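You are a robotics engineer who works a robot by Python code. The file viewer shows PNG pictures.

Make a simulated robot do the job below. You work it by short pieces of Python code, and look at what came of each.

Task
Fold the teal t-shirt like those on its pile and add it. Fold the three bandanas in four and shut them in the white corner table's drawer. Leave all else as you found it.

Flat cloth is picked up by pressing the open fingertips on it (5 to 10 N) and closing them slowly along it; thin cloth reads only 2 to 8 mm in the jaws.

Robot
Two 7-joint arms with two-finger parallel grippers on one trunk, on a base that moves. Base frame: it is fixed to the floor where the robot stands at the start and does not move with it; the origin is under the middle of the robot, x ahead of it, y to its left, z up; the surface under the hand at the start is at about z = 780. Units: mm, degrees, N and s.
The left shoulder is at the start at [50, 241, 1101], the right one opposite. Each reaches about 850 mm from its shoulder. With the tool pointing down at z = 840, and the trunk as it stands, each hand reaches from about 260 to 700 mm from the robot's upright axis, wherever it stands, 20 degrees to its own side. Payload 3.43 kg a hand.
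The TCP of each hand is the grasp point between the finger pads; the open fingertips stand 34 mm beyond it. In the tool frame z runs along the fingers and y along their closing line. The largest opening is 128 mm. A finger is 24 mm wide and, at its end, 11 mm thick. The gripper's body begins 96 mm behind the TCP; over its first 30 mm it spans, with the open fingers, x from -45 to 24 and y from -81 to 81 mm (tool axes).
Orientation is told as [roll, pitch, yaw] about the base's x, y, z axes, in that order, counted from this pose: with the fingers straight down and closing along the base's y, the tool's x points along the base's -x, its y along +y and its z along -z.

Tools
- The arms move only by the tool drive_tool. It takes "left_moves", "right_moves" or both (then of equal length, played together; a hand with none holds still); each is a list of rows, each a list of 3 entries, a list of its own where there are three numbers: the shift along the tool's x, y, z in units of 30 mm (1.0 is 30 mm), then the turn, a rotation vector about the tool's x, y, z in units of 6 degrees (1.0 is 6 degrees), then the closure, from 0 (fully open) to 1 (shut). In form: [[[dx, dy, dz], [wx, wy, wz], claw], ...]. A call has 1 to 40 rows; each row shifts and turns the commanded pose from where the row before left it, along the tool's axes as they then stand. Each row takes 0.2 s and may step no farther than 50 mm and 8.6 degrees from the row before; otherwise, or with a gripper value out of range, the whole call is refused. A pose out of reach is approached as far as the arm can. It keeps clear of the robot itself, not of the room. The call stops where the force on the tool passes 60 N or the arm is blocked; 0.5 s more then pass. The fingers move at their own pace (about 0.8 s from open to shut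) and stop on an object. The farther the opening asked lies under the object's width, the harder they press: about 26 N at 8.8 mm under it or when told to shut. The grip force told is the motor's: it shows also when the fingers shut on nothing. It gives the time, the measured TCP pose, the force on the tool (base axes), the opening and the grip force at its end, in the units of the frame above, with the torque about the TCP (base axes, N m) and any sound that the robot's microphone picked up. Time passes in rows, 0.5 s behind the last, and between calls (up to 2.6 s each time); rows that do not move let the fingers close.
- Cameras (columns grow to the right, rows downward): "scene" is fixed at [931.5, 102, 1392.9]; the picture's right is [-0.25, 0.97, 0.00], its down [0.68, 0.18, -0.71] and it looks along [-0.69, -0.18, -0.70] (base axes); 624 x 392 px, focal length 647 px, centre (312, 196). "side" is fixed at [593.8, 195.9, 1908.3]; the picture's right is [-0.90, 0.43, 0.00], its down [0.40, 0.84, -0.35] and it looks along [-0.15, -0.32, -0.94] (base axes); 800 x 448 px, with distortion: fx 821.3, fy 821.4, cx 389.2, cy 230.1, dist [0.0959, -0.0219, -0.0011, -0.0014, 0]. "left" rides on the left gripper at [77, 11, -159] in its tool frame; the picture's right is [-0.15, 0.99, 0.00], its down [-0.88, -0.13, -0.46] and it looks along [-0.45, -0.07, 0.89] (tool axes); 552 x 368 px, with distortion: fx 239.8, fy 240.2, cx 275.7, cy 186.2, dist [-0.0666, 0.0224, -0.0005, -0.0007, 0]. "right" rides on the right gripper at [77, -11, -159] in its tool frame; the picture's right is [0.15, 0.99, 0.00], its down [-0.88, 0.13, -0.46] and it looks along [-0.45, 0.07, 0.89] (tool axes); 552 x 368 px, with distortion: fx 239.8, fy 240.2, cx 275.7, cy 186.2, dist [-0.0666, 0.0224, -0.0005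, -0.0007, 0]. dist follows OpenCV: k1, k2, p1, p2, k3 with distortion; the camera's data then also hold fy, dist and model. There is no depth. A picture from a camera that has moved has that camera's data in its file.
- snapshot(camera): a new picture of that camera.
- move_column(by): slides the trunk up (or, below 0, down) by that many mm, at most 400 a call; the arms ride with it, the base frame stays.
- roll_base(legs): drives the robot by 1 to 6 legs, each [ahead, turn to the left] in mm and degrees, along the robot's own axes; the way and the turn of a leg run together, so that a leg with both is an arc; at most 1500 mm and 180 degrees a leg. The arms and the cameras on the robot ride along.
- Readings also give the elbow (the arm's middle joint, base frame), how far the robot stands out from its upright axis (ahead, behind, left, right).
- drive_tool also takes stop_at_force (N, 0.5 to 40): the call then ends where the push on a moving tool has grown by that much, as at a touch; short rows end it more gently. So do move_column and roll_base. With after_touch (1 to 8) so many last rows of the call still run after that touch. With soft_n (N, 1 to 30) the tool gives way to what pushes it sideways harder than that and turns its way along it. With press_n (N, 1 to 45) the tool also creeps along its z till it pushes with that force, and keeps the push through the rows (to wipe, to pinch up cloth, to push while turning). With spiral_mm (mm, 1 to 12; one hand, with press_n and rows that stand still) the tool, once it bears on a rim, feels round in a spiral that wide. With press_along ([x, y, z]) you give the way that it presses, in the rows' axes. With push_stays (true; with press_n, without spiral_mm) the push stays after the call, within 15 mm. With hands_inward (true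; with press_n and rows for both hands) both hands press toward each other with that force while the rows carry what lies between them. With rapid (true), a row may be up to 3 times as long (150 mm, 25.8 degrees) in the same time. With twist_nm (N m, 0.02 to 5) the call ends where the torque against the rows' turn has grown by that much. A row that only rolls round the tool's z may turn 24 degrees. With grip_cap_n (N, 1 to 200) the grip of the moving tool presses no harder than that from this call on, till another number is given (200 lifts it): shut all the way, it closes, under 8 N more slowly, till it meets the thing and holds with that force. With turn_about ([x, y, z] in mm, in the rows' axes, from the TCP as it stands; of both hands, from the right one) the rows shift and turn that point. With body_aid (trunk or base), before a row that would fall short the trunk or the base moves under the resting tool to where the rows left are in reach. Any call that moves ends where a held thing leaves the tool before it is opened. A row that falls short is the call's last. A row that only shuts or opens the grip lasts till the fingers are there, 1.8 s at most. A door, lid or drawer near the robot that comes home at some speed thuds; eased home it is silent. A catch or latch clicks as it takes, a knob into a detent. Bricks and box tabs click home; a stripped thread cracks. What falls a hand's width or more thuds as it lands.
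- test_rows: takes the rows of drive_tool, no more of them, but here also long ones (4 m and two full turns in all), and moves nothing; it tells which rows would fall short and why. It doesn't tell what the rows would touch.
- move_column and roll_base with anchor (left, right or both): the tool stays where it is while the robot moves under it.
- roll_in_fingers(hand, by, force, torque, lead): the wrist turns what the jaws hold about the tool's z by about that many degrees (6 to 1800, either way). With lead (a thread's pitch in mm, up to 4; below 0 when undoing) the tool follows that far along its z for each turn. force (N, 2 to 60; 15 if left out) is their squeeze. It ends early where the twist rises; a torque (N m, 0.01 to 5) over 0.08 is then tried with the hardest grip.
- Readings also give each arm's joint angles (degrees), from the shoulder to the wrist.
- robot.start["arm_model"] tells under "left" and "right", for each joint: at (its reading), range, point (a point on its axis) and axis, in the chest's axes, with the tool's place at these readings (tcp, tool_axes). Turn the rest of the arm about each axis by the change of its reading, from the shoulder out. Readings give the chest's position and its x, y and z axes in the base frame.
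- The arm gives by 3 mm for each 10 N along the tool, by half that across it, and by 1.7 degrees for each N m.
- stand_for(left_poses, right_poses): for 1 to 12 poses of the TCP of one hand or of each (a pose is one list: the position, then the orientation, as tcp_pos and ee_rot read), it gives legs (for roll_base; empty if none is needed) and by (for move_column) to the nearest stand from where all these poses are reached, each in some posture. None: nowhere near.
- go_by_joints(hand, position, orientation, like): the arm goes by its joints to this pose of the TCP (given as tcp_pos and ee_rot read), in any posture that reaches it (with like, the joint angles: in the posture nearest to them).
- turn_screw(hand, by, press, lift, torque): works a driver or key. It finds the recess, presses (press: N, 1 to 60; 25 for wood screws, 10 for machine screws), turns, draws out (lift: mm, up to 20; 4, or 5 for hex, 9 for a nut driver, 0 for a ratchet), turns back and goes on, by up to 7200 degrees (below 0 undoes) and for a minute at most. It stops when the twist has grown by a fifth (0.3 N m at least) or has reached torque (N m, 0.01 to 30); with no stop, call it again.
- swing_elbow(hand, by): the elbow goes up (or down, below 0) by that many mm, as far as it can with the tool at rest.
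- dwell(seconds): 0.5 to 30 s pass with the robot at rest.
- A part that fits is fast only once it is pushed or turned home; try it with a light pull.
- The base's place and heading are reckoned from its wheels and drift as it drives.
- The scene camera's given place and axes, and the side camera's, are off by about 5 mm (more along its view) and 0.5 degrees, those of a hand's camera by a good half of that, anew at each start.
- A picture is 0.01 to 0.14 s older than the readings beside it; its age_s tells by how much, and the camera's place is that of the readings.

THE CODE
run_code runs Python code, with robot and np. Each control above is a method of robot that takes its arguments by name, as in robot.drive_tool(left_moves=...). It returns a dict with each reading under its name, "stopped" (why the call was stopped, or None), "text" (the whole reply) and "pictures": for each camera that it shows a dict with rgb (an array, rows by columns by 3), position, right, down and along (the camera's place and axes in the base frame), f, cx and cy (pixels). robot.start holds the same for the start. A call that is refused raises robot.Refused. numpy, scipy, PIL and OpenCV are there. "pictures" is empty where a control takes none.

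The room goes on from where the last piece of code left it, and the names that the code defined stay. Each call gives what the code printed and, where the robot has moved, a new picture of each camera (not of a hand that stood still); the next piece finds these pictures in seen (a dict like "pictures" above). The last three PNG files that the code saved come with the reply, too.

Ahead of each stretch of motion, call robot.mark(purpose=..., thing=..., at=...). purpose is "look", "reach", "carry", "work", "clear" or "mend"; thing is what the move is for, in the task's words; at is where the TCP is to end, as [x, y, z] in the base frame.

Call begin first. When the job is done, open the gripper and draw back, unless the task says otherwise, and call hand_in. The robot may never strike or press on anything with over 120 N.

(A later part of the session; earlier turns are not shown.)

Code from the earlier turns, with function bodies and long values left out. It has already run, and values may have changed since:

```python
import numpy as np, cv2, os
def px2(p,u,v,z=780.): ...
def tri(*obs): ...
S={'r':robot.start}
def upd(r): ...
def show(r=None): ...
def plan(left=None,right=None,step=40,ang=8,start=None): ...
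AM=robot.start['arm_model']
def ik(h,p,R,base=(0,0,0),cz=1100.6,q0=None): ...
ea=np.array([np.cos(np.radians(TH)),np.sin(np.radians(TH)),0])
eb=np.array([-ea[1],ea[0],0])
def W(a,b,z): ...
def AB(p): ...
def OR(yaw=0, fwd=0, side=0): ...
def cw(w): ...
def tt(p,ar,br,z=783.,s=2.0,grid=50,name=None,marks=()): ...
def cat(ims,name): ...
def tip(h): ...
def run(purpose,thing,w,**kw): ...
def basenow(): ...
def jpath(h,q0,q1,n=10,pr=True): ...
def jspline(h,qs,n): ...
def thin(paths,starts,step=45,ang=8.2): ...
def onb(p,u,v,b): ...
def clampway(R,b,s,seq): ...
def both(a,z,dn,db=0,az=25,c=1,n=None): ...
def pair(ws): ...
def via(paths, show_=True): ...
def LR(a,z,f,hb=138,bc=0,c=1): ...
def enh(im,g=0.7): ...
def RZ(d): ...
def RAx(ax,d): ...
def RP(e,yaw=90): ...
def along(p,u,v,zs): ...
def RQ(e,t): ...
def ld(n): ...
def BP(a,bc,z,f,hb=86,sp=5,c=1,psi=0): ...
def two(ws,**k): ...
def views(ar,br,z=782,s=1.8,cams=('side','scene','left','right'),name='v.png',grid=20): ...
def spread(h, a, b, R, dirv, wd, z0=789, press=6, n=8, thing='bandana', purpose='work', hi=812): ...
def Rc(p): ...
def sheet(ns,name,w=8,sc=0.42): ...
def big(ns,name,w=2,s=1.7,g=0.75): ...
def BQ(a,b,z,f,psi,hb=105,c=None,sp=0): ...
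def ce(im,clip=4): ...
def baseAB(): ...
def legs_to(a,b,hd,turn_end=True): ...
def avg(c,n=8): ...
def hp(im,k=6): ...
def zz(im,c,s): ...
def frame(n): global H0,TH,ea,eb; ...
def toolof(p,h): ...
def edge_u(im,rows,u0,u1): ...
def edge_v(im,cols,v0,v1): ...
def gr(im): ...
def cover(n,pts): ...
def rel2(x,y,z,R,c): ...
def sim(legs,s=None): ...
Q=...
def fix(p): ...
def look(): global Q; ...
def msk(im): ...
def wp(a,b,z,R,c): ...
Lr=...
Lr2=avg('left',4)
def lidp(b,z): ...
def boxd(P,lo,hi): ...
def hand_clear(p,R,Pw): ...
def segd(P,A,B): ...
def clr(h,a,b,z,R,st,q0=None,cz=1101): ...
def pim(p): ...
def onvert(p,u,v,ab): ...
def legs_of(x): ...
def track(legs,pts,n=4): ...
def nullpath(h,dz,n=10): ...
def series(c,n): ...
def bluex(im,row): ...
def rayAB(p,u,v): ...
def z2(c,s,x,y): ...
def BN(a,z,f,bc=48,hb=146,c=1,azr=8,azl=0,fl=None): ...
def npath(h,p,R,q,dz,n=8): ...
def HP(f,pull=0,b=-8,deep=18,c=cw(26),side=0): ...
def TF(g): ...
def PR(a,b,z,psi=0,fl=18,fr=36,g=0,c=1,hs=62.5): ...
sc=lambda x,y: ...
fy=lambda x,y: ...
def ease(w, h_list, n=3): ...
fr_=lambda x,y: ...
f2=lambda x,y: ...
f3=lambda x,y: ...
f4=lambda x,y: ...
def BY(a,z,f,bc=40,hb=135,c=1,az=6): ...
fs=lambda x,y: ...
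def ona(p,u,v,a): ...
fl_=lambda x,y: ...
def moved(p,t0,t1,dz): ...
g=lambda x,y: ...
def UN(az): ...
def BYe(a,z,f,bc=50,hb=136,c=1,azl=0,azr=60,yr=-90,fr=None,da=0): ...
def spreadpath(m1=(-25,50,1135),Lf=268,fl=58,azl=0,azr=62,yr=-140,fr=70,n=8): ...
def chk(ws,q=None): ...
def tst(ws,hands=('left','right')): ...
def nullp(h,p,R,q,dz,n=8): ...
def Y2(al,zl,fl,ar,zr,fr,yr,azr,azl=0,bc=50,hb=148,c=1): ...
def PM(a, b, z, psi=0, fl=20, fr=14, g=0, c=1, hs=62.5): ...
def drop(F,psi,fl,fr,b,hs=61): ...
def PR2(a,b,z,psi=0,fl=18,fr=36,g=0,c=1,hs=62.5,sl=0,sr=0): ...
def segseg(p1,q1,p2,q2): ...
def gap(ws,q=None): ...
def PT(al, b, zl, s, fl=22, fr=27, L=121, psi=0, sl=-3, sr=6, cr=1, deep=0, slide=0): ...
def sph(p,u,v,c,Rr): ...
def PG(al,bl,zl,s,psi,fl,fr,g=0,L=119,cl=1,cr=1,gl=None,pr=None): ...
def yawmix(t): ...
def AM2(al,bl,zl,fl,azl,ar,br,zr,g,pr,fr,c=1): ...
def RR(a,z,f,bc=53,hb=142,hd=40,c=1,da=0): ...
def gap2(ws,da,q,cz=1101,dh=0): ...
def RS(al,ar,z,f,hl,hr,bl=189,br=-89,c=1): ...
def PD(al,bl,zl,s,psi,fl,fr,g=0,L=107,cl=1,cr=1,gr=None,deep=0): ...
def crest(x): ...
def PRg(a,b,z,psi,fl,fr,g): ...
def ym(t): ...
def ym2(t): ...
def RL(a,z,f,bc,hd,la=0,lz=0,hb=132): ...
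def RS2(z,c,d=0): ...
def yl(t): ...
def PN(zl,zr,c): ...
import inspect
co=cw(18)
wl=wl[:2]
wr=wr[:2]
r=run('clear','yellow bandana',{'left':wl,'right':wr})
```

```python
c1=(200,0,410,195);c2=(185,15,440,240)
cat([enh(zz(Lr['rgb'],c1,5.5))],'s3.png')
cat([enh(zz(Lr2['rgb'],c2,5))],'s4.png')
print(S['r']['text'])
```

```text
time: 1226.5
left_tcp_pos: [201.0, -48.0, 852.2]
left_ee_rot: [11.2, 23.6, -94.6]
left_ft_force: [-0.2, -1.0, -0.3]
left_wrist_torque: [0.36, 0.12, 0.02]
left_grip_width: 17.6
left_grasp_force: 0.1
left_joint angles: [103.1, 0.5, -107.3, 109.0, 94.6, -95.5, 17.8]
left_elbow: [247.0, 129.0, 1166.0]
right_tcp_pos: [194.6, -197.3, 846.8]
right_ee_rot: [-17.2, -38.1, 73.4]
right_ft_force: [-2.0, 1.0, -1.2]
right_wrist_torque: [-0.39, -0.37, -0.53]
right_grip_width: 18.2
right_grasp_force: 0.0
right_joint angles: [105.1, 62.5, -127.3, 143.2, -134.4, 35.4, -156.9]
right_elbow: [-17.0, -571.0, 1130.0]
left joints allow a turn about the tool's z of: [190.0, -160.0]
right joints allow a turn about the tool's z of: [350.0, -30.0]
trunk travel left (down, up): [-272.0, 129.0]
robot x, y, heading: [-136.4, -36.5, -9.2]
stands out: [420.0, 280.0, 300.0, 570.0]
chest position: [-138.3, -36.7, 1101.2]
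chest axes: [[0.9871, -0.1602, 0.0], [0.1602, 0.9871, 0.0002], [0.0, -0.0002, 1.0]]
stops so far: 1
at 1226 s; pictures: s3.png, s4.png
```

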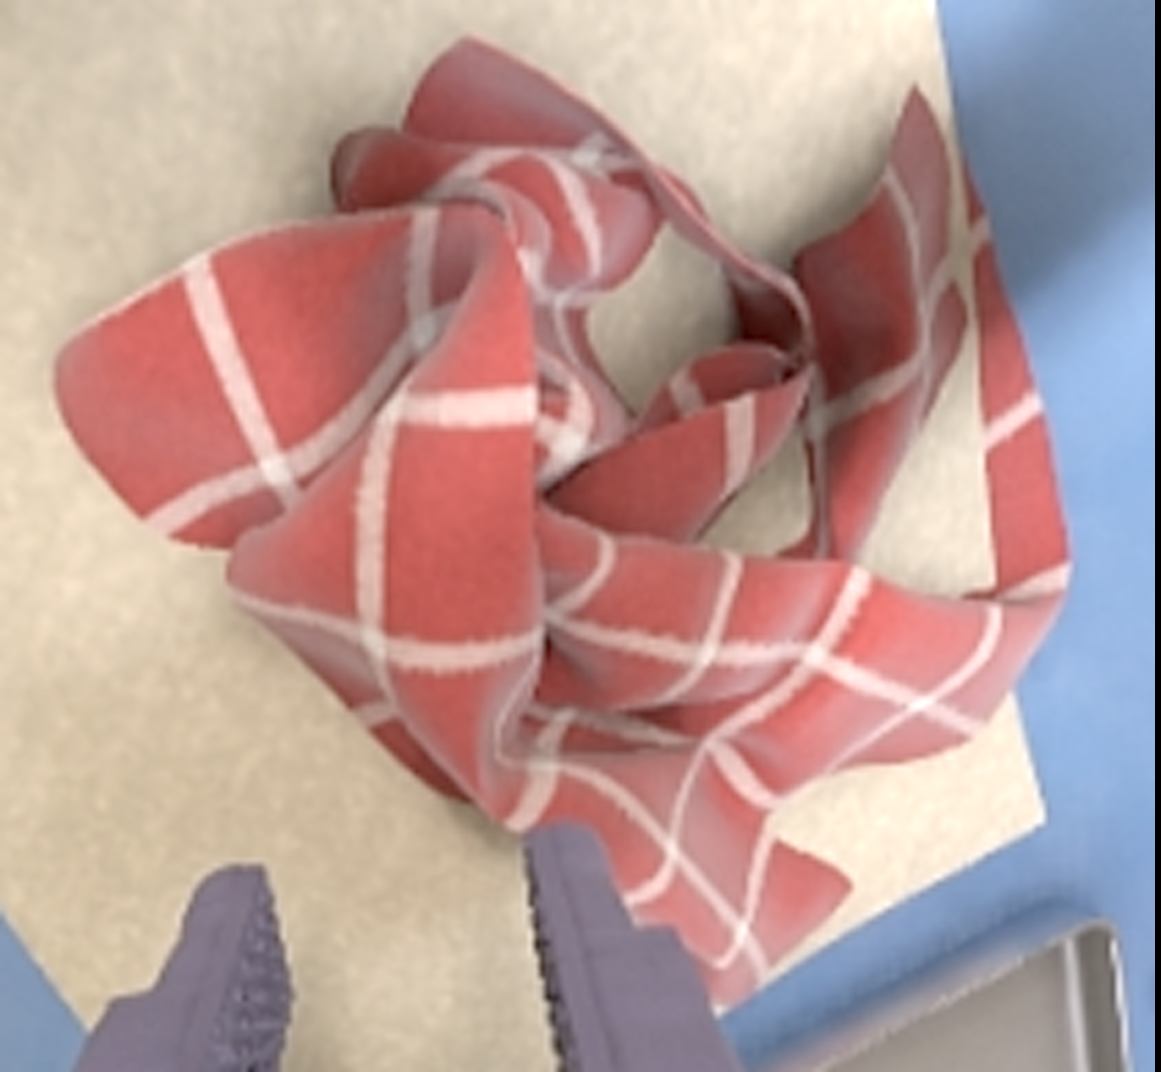

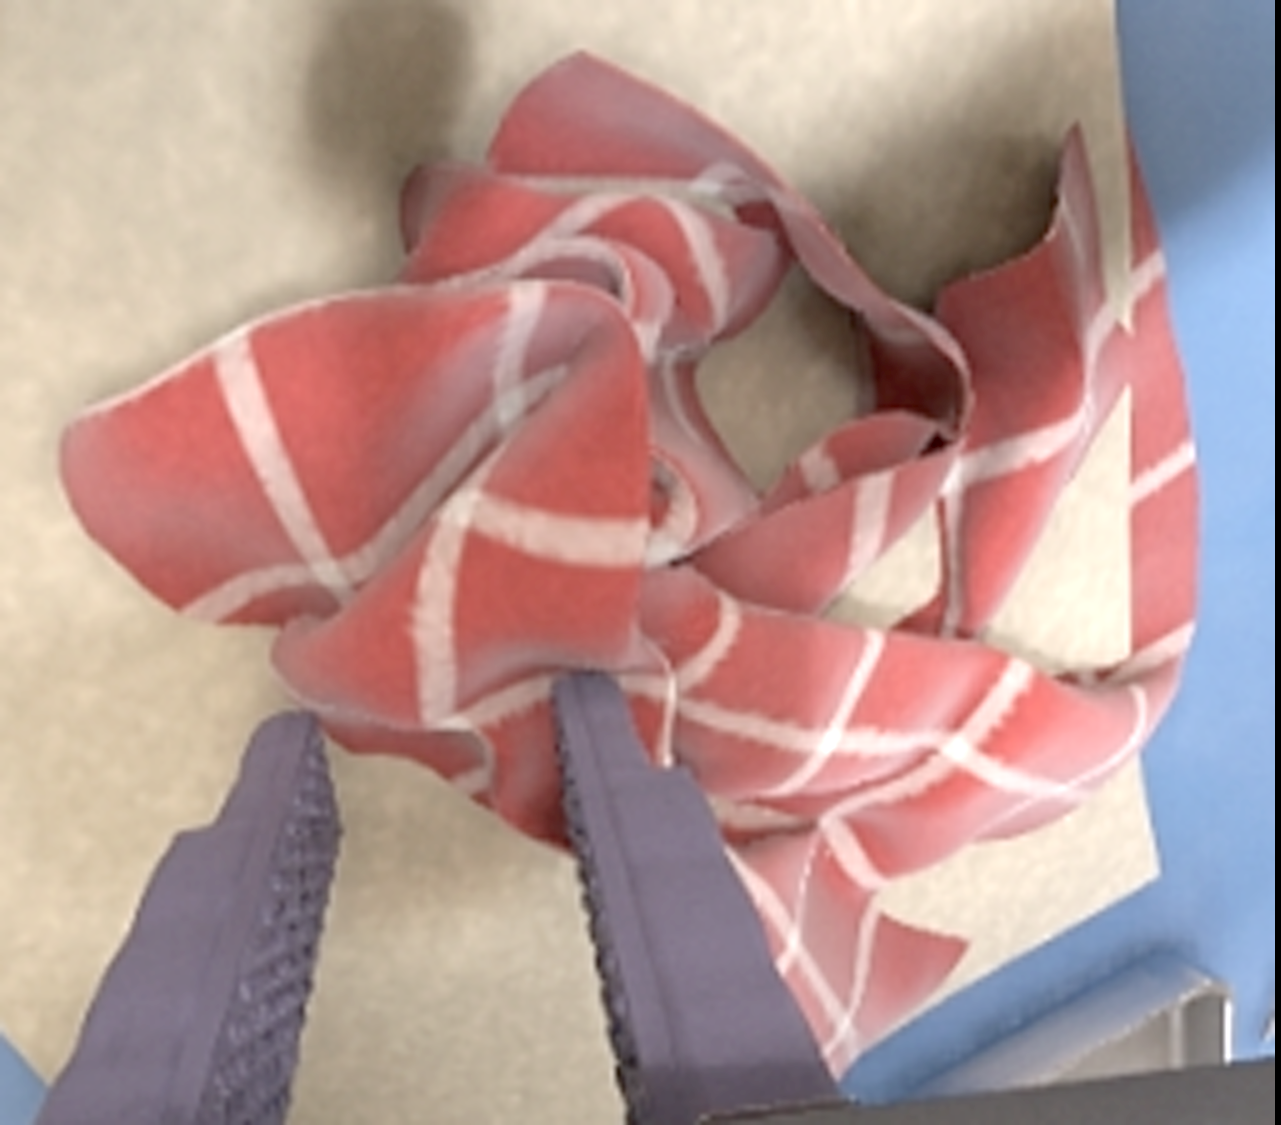

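```python
pts={'P':((915,85),(1077,123)),'s_in':((884,172),(1060,195)),'kink':((795,260),(938,292)),'C2':((470,38),(582,52)),'cross':((925,330),(1088,372)),'s_out':((985,222),(1163,260)),'s2':((1040,400),(1192,452)),'C1':((852,885),(970,940)),'x1':((745,935),(845,1035)),'x2':((595,150),(722,182)),'lobe':((58,375),(62,455)),'ridge':((795,295),(965,370)),'pk':((805,375),(955,455))}
for k,(a_,b_) in pts.items():
    X,e=tri((Lr,*z2(c1,5.5,*a_)),(Lr2,*z2(c2,5,*b_)));print(k,AB(X).round(),np.round(e,1))
print(AM['left']['range'])
```

```text
P [-639.  408.  787.] [1.7 1.7]
s_in [-628.  419.  792.] [1. 1.]
kink [-614.  431.  773.] [0.6 0.6]
C2 [-548.  367.  796.] [0.4 0.4]
cross [-634.  454.  788.] [0.9 0.9]
s_out [-648.  437.  794.] [0.2 0.2]
s2 [-662.  483.  785.] [0.4 0.4]
C1 [-592.  588.  777.] [2.5 2.5]
x1 [-545.  568.  802.] [0.4 0.4]
x2 [-568.  393.  788.] [0.2 0.2]
lobe [-453.  389.  780.] [0.3 0.3]
ridge [-586.  429.  819.] [0. 0.]
pk [-590.  447.  808.] [0.5 0.5]
[[-66.0, 170.0], [-23.0, 147.0], [-147.0, 147.0], [2.0, 144.0], [-164.0, 164.0], [-115.0, 115.0], [-172.0, 172.0]]
at 1226 s; pictures: none, as the robot has not moved
```

```python
bs,cz=basenow()
def chk1(h,ws,q=None,bs_=None,cz_=None):
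    bs,cz=basenow();bs=bs if bs_ is None else bs_;cz=cz if cz_ is None else cz_
    q=np.array(S['r'][h+'_joint angles'] if q is None else q,float)
    for y in ws:
        q,e,pts=ik(h,y[0],y[1],bs,cz,q);wp_=lambda v:AB(RZ(bs[2])@v+np.array([bs[0],bs[1],cz]))
        print(h[0],AB(y[0]+34*y[1][:,2]).round(),'e%.0f'%e,q.round().astype(int),'elbow',wp_(pts[3]).round(),'wrist',wp_(pts[5]).round())
    return q
c32=cw(36)
path=[wp(-150,90,880,OR(-70,8,-14),c32),wp(-160,230,920,OR(-35,6,-4),c32),wp(-250,380,940,OR(5,4,2),c32),wp(-400,455,935,OR(45,0,2),c32),wp(-540,440,915,OR(80,-2,0),c32)]
q=chk1('left',path)
print('P');chk1('left',[wp(-600,440,880,RZ(84)@OR(0,6),c32),wp(-635,440,820,RZ(84)@OR(0,12),c32),wp(-635,440,783,RZ(84)@OR(0,14),c32)],q)
print('C2');chk1('left',[wp(-560,420,880,RZ(110)@OR(0,-3),c32),wp(-565,390,820,RZ(125)@OR(0,-5),c32),wp(-565,390,783,RZ(128)@OR(0,-5),c32)],q)
print(robot.test_rows(**plan(left=path,step=1e4,ang=1e3))['text'])
```

```text
l [-150.   90.  880.] e0 [105  58 -98 132  95 -73   4] elbow [-295.  435. 1144.] wrist [-188.  155. 1139.]
l [-160.  230.  920.] e0 [112  75 -96 129 102 -92  19] elbow [-378.  476. 1137.] wrist [-188.  249. 1188.]
l [-250.  380.  940.] e0 [ 115  103  -87  130  100 -112   33] elbow [-514.  488. 1081.] wrist [-269.  370. 1209.]
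l [-400.  455.  935.] e0 [  97  135  -69  130  102 -113   42] elbow [-673.  415. 1083.] wrist [-400.  446. 1205.]
l [-540.  440.  915.] e78 [  90  145  -72  128  101 -113   64] elbow [-712.  374. 1106.] wrist [-439.  473. 1184.]
P
l [-600.  440.  880.] e143 [  93  145  -79  128   91 -113   67] elbow [-711.  375. 1091.] wrist [-436.  478. 1152.]
l [-635.  440.  820.] e0 [   3  145 -135  136   79   31   62] elbow [-494.  371. 1346.] wrist [-641.  384. 1084.]
l [-635.  440.  783.] e0 [   8  137 -137  136   99   33   43] elbow [-514.  401. 1316.] wrist [-642.  375. 1045.]
C2
l [-560.  420.  880.] e108 [  94  145  -79  128   99 -113   94] elbow [-711.  375. 1086.] wrist [-438.  481. 1153.]
l [-565.  390.  820.] e56 [  14  145 -114  136  162  -12   33] elbow [-537.  374. 1335.] wrist [-553.  424. 1039.]
l [-565.  390.  783.] e25 [  19  145 -118  137  162   -9   33] elbow [-557.  373. 1329.] wrist [-565.  415. 1031.]
left hand would fall short: row 5 (row 5: joint 2, 6 at its end (1 is at the shoulder); short by 80.0 mm and 20.0 degrees; another posture of the arm reaches the last pose; with body_aid the robot looks for a place from which the rows are in reach)
at 1226 s; pictures: scene, side
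```

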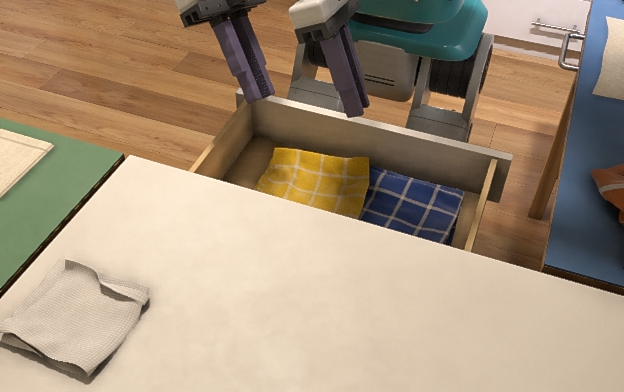

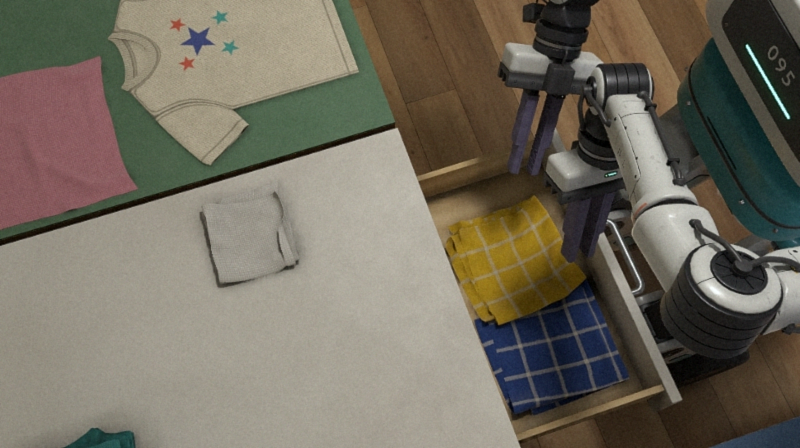

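```python
look()
sc,sd=Q['scene'],Q['side']
print('cabinet foot',[AB(px2(sc,u,v,0)).round() for u,v in[(480,42),(530,53),(572,62)]])
print('blue leg foot',AB(px2(sc,537,217,0)).round())
print('teal corner scene',along(sc,470,55,[300,400,500,600,700]))
print('teal side',along(sd,745,232,[400,500,600,700,800,900]))
print('teal side',along(sd,680,90,[400,500,600,700,800,900]))
cat([zz(enh(sc['rgb']),(260,0,624,240),3)],'s1.png')
cat([zz(enh(sd['rgb']),(560,0,800,448),2.4)],'s2.png')
```

```text
cabinet foot [array([-1829.,    16.,     0.]), array([-1820.,   214.,     0.]), array([-1815.,   374.,     0.])]
blue leg foot [-926.  360.    0.]
teal corner scene [[-1233.0, 46.0, 300.0], [-1071.0, 61.0, 400.0], [-909.0, 77.0, 500.0], [-747.0, 93.0, 600.0], [-584.0, 109.0, 700.0]]
teal side [[-639.0, -50.0, 400.0], [-584.0, -28.0, 500.0], [-528.0, -7.0, 600.0], [-473.0, 14.0, 700.0], [-418.0, 36.0, 800.0], [-363.0, 57.0, 900.0]]
teal side [[-657.0, -375.0, 400.0], [-600.0, -332.0, 500.0], [-544.0, -289.0, 600.0], [-488.0, -246.0, 700.0], [-431.0, -203.0, 800.0], [-375.0, -160.0, 900.0]]
at 1226 s; pictures: s1.png, s2.png
```

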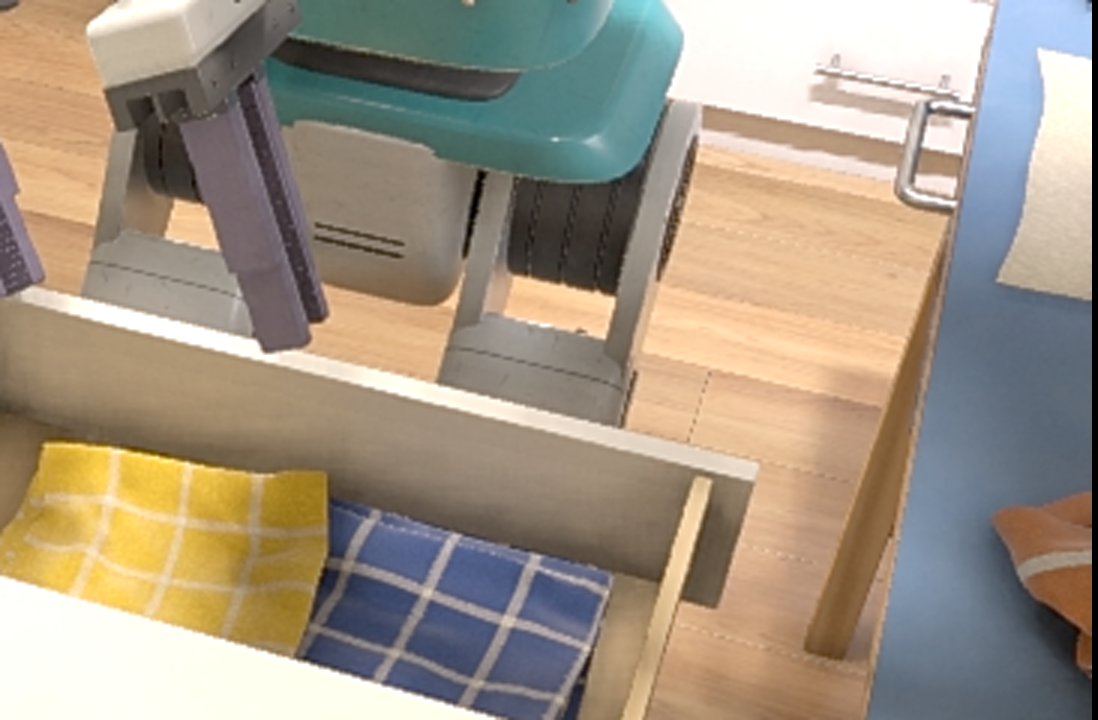

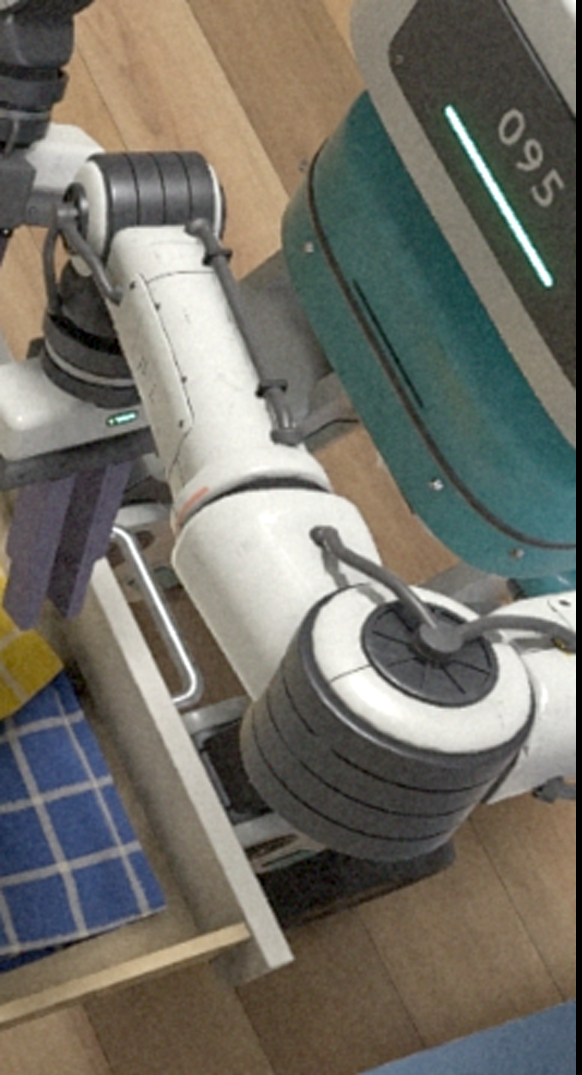

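```python
def campose(p,h):
    # tool pose from a hand picture
    r_=np.array([-0.15,0.99,0]) if h=='left' else np.array([0.15,0.99,0]);al=np.array([-0.45,-0.07,0.89]) if h=='left' else np.array([-0.45,0.07,0.89])
    r_/=np.linalg.norm(r_);al=al-(al@r_)*r_;al/=np.linalg.norm(al);dn=np.cross(al,r_)
    R=np.c_[p['right'],p['down'],p['along']]@np.c_[r_,dn,al].T
    tcp=np.array(p['position'])-R@np.array([77,11 if h=='left' else -11,-159]);ab=lambda v:np.array([v@ea,v@eb,v[2]]).round(2)
    return AB(tcp+34*R[:,2]).round(),'z',ab(R[:,2]),'x',ab(R[:,0])
for k in['Rh','Rh2','Rh3','Rh4','Rh5','Rh6','Rh7']: print(k,*campose(globals()[k],'right'))
for k in['Lh','Lh2','Lh3','Lh4','Lm','Lq','Ly4','Ln2']: print(k,*campose(globals()[k],'left'))
cat([globals()[k]['rgb'] for k in['Rh2','Rh3','Rh4']],'s3.png')
cat([globals()[k]['rgb'] for k in['Rh5','Rh6','Rh7']],'s4.png')
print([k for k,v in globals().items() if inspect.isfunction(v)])
```

```text
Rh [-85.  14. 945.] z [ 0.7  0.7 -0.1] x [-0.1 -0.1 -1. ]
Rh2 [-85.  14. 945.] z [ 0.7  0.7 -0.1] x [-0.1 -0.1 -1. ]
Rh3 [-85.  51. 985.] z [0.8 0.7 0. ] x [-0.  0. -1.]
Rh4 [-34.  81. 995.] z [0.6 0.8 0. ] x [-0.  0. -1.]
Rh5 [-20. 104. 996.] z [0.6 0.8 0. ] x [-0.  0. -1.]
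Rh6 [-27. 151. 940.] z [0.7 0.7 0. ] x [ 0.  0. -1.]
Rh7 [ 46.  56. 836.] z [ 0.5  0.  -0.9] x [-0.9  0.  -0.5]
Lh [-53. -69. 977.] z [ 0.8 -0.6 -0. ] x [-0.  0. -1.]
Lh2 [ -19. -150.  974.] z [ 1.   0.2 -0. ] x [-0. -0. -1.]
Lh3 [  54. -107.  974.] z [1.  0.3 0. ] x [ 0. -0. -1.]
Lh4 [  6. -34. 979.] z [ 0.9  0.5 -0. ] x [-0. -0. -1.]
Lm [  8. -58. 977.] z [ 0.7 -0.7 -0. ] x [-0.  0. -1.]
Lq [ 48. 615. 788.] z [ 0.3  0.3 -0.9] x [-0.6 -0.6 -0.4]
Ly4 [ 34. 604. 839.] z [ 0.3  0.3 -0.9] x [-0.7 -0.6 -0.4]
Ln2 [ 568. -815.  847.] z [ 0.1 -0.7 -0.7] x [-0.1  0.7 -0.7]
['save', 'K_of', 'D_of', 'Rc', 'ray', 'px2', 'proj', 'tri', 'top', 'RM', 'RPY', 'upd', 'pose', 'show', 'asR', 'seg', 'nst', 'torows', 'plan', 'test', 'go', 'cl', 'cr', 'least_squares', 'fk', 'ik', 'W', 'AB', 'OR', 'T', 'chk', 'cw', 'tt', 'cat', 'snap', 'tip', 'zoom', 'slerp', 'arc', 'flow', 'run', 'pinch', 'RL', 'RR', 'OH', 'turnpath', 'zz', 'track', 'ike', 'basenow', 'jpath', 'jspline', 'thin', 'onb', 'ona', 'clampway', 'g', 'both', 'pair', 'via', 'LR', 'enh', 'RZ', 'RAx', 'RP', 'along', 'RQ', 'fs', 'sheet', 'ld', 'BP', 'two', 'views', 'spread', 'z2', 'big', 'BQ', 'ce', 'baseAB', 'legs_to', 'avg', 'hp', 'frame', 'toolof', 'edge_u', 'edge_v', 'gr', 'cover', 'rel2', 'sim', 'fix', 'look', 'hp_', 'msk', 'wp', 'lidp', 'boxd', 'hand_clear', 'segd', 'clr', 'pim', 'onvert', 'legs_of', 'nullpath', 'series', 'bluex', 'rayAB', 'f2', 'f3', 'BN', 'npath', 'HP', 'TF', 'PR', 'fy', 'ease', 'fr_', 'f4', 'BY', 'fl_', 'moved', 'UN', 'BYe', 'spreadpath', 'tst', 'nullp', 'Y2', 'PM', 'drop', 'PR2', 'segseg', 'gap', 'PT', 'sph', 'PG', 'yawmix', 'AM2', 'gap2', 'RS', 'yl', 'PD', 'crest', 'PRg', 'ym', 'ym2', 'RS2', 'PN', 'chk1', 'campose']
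at 1226 s; pictures: s3.png, s4.png
```

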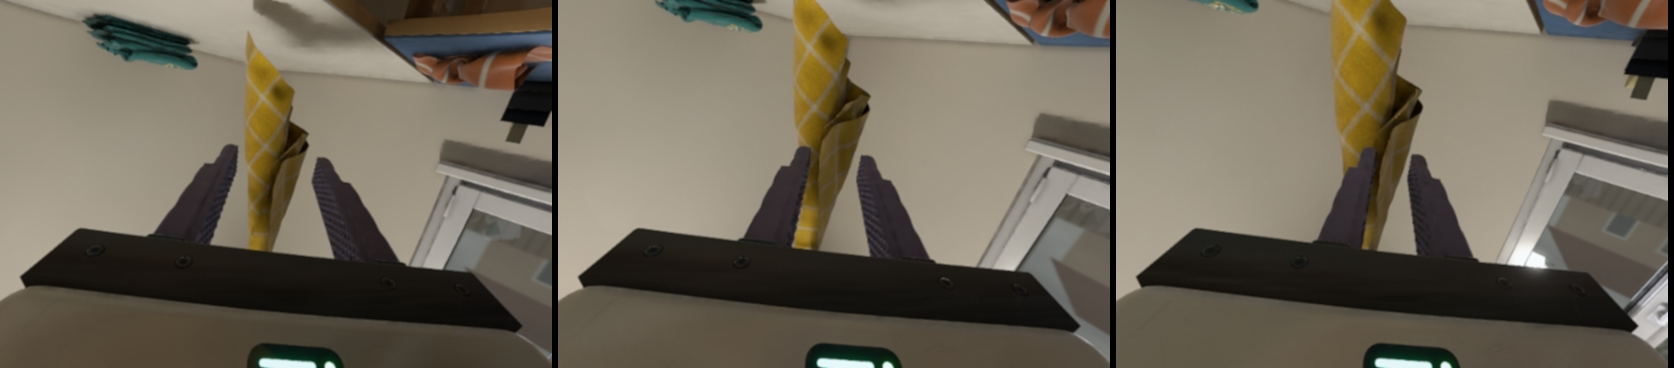

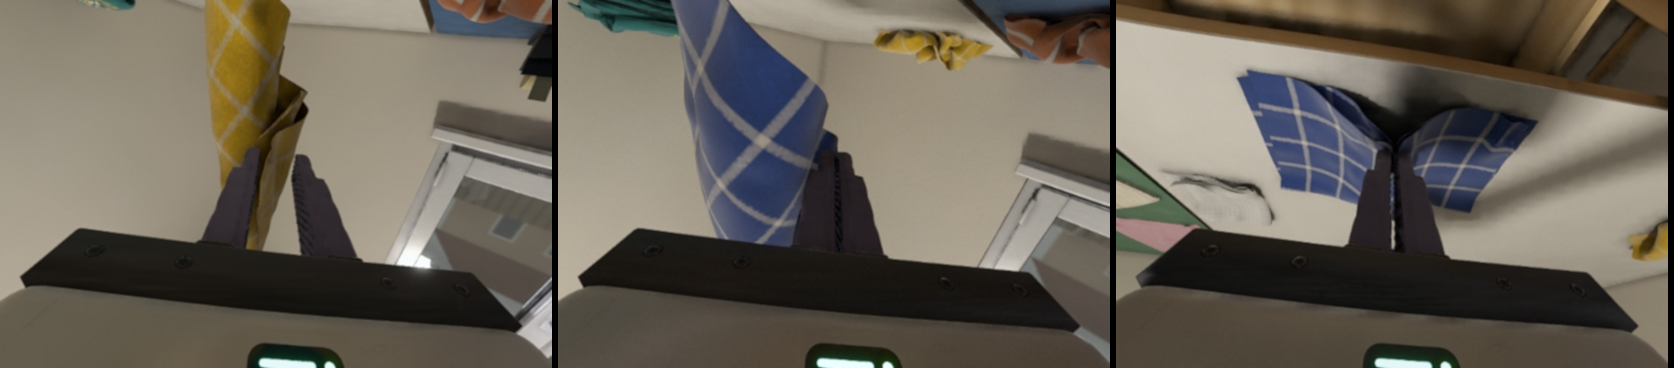

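```python
c36=cw(36)
L1=rel2(470,185,935,OR(0,22),c36);R1=rel2(470,-25,935,OR(0,22),c36)
Lm_=wp(-120,55,885,OR(-45,16,-12),c36);Rm_=wp(-100,-125,880,TF(7)@RZ(36)@OR(0,28),c36)
ws=[(Lm_,Rm_),(L1,R1)]
chk(ws);gap(ws);print(tst(ws))
track([[0,85]],[AB(L1[0]),AB(R1[0]),AB(np.array(S['r']['right_elbow']))])
```

```text
l [-120.   55.  885.] e0 [104  49 -97 132  85 -73  41] | r [-100. -125.  880.] e0 [ 112   41 -111  138 -118   62 -110] |
 l [-49. 126. 935.] e0 [110  49 -96 121  85 -84  72] | r [-48. -84. 935.] e0 [ 116   18 -102  107  -90   79  -91] |
[-120.   55.  885.] forearm gap 312 wrist gap 312
[-49. 126. 935.] forearm gap 210 wrist gap 210
every row is in reach
[-518.  -60.   21.] [[-160.0, 279.0], [-83.0, 83.0], [-142.0, -458.0]]
[-518.  -60.   43.] [[-307.0, 386.0], [-165.0, 231.0], [-23.0, -295.0]]
[-518.  -60.   64.] [[-483.0, 432.0], [-294.0, 340.0], [28.0, -100.0]]
[-518.  -60.   85.] [[-663.0, 412.0], [-454.0, 394.0], [5.0, 101.0]]
at 1226 s; pictures: scene, side
```

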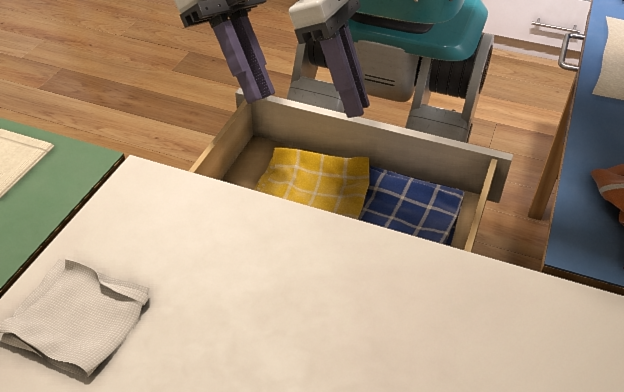

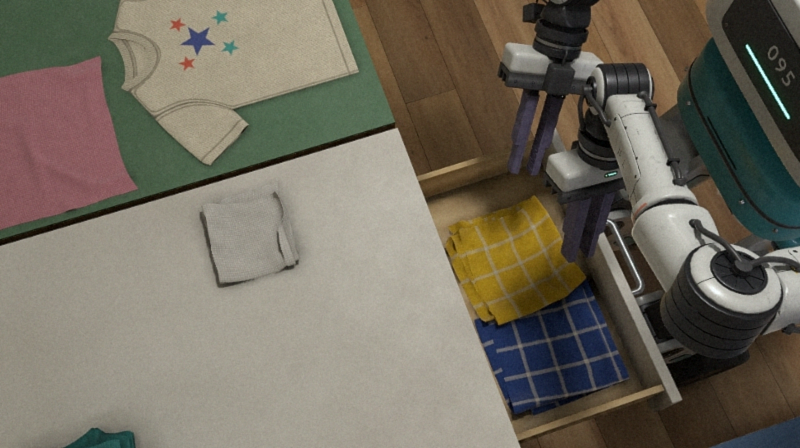

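```python
r=run('reach','red bandana',two(ws,step=45),quiet=True)
print(r['stopped'])
if not r['stopped']:
    robot.mark(purpose='reach',thing='red bandana',at=[float(v) for v in W(-663,412,966)])
    r=upd(robot.roll_base(legs=[[0,85]]));show(r);print(baseAB(),tip('left'),tip('right'))
    A1=avg('left',4);B1=avg('right',4)
    cat([zz(A1['rgb'],(0,0,552,368),1.6),zz(B1['rgb'],(0,0,552,368),1.6)],'s1.png')
    cat([enh(tt(p,(-720,-380),(300,660),790,2.4,grid=50)) for p in(A1,B1)],'s2.png')
```

```text
tips [-48.  126.1 934.7] [-47.  -84.8 935.5]
None
t 1233.8 stopped: None base [-139.2, -34.8, 75.3] chest [-138.1, -36.5, 1101.0]
  left [-201.4, 453.0, 966.1] [0.0, -21.7, 75.2] F [0.0, -0.2, 1.2] w 36.5 gf 0.0 q [111.3, 49.0, -97.5, 120.8, 85.8, -83.4, 71.9] el [-521.0, 326.0, 1178.0]
  right [2.4, 400.0, 966.7] [0.3, -22.0, 75.3] F [0.9, -0.3, -1.4] w 35.8 gf 0.1 q [114.1, 18.8, -99.8, 107.3, -90.8, 80.4, -91.5] el [256.0, 197.0, 1220.0]
  > stops so far: 1
(np.float64(-518.049676537847), np.float64(-59.65598317927231), 84.6) [-658.4  425.7  934.5] [-448.9  406.5  935.2]
left noise 2.9635171893522645
right noise 5.395385315791982
at 1234 s; pictures: scene, right, left, side, s1.png, s2.png
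```

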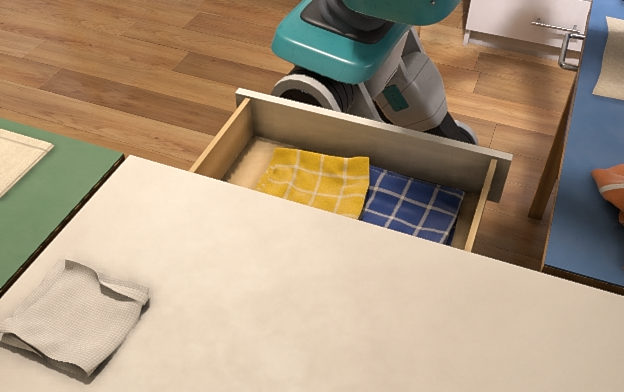

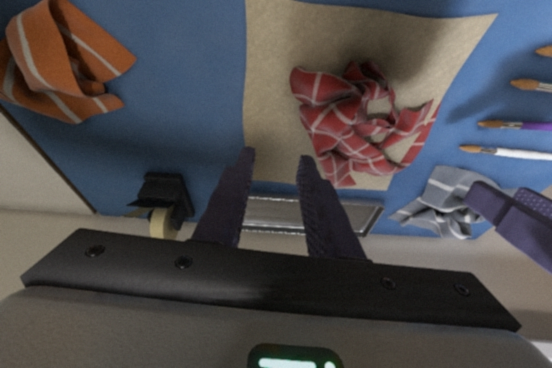

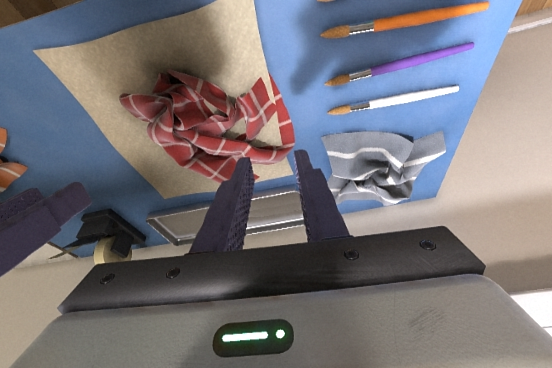

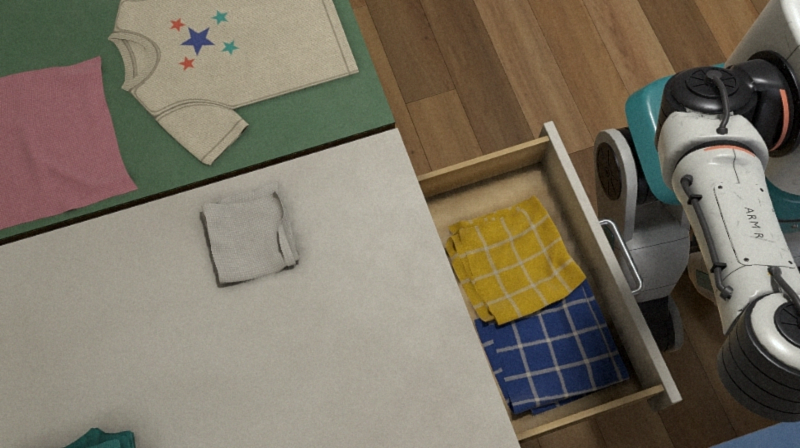

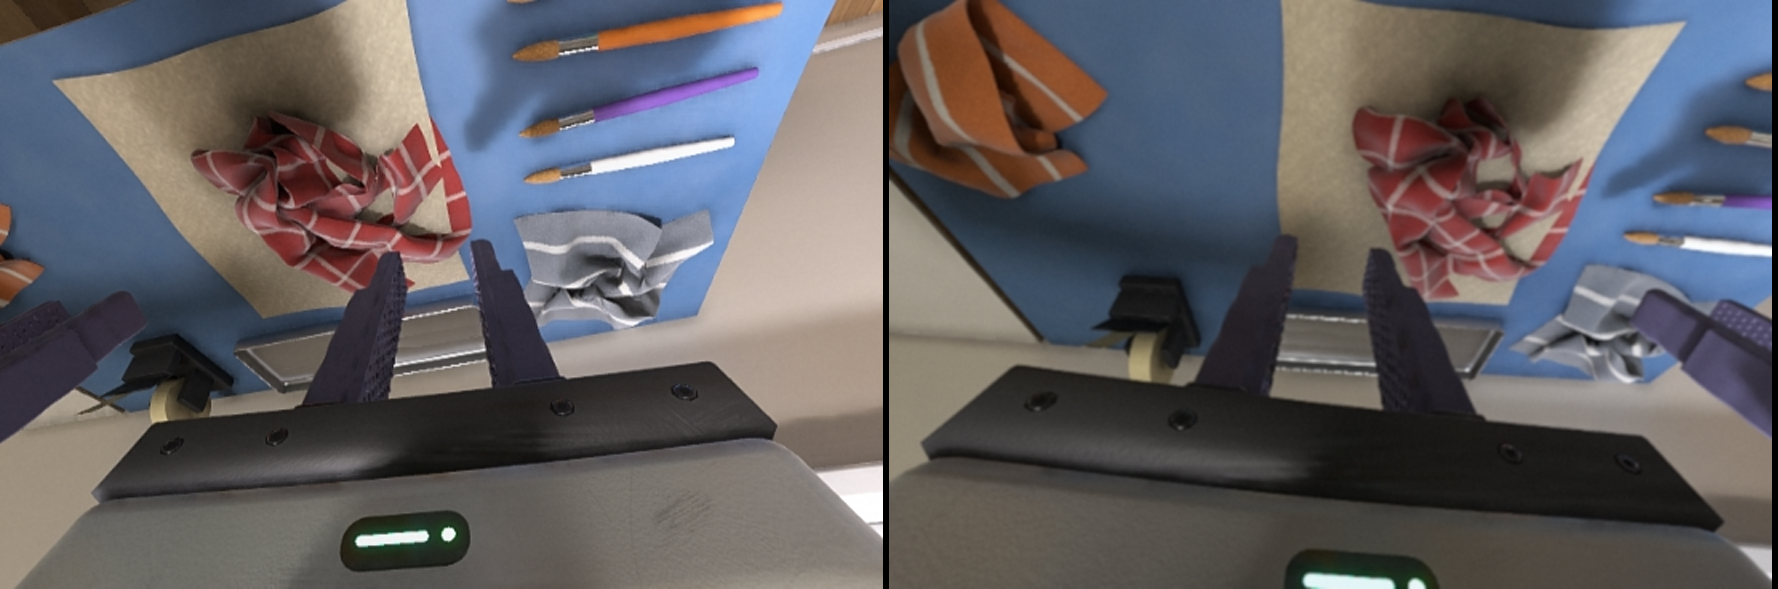

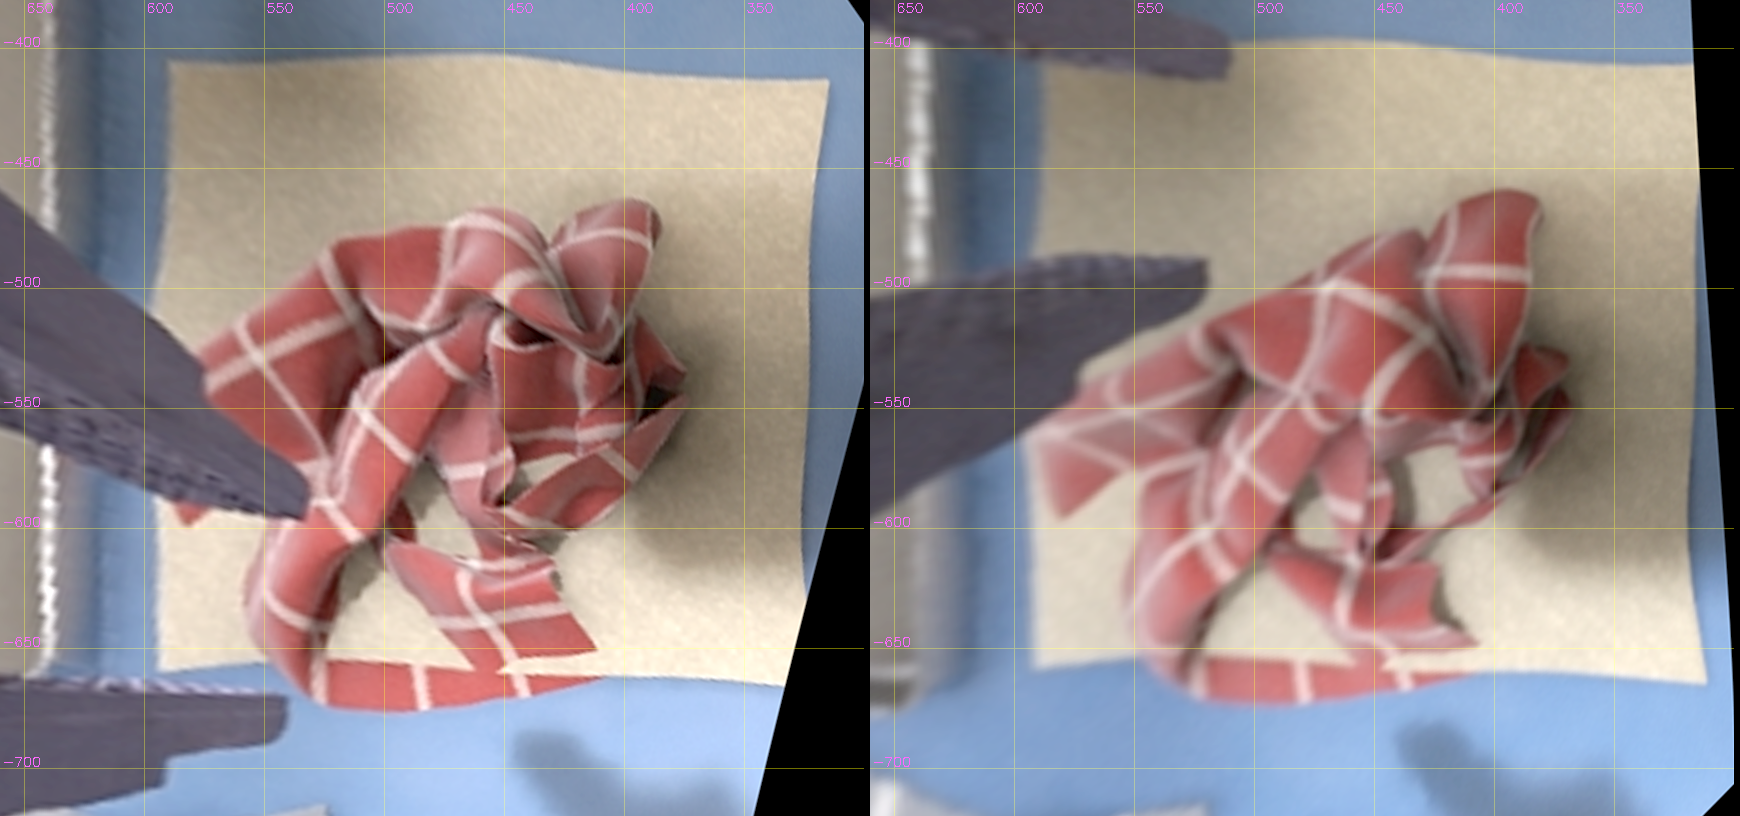

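```python
A1=avg('left',10);B1=avg('right',14)
cA=(110,60,305,195);cB=(280,50,450,195)
cat([hp(enh(zz(A1['rgb'],cA,7.5)),1.6)],'s3.png')
cat([hp(enh(zz(B1['rgb'],cB,7.5)),1.8)],'s4.png')
```

```text
left noise 4.124430109561852
right noise 4.201872464217006
at 1234 s; pictures: s3.png, s4.png
```

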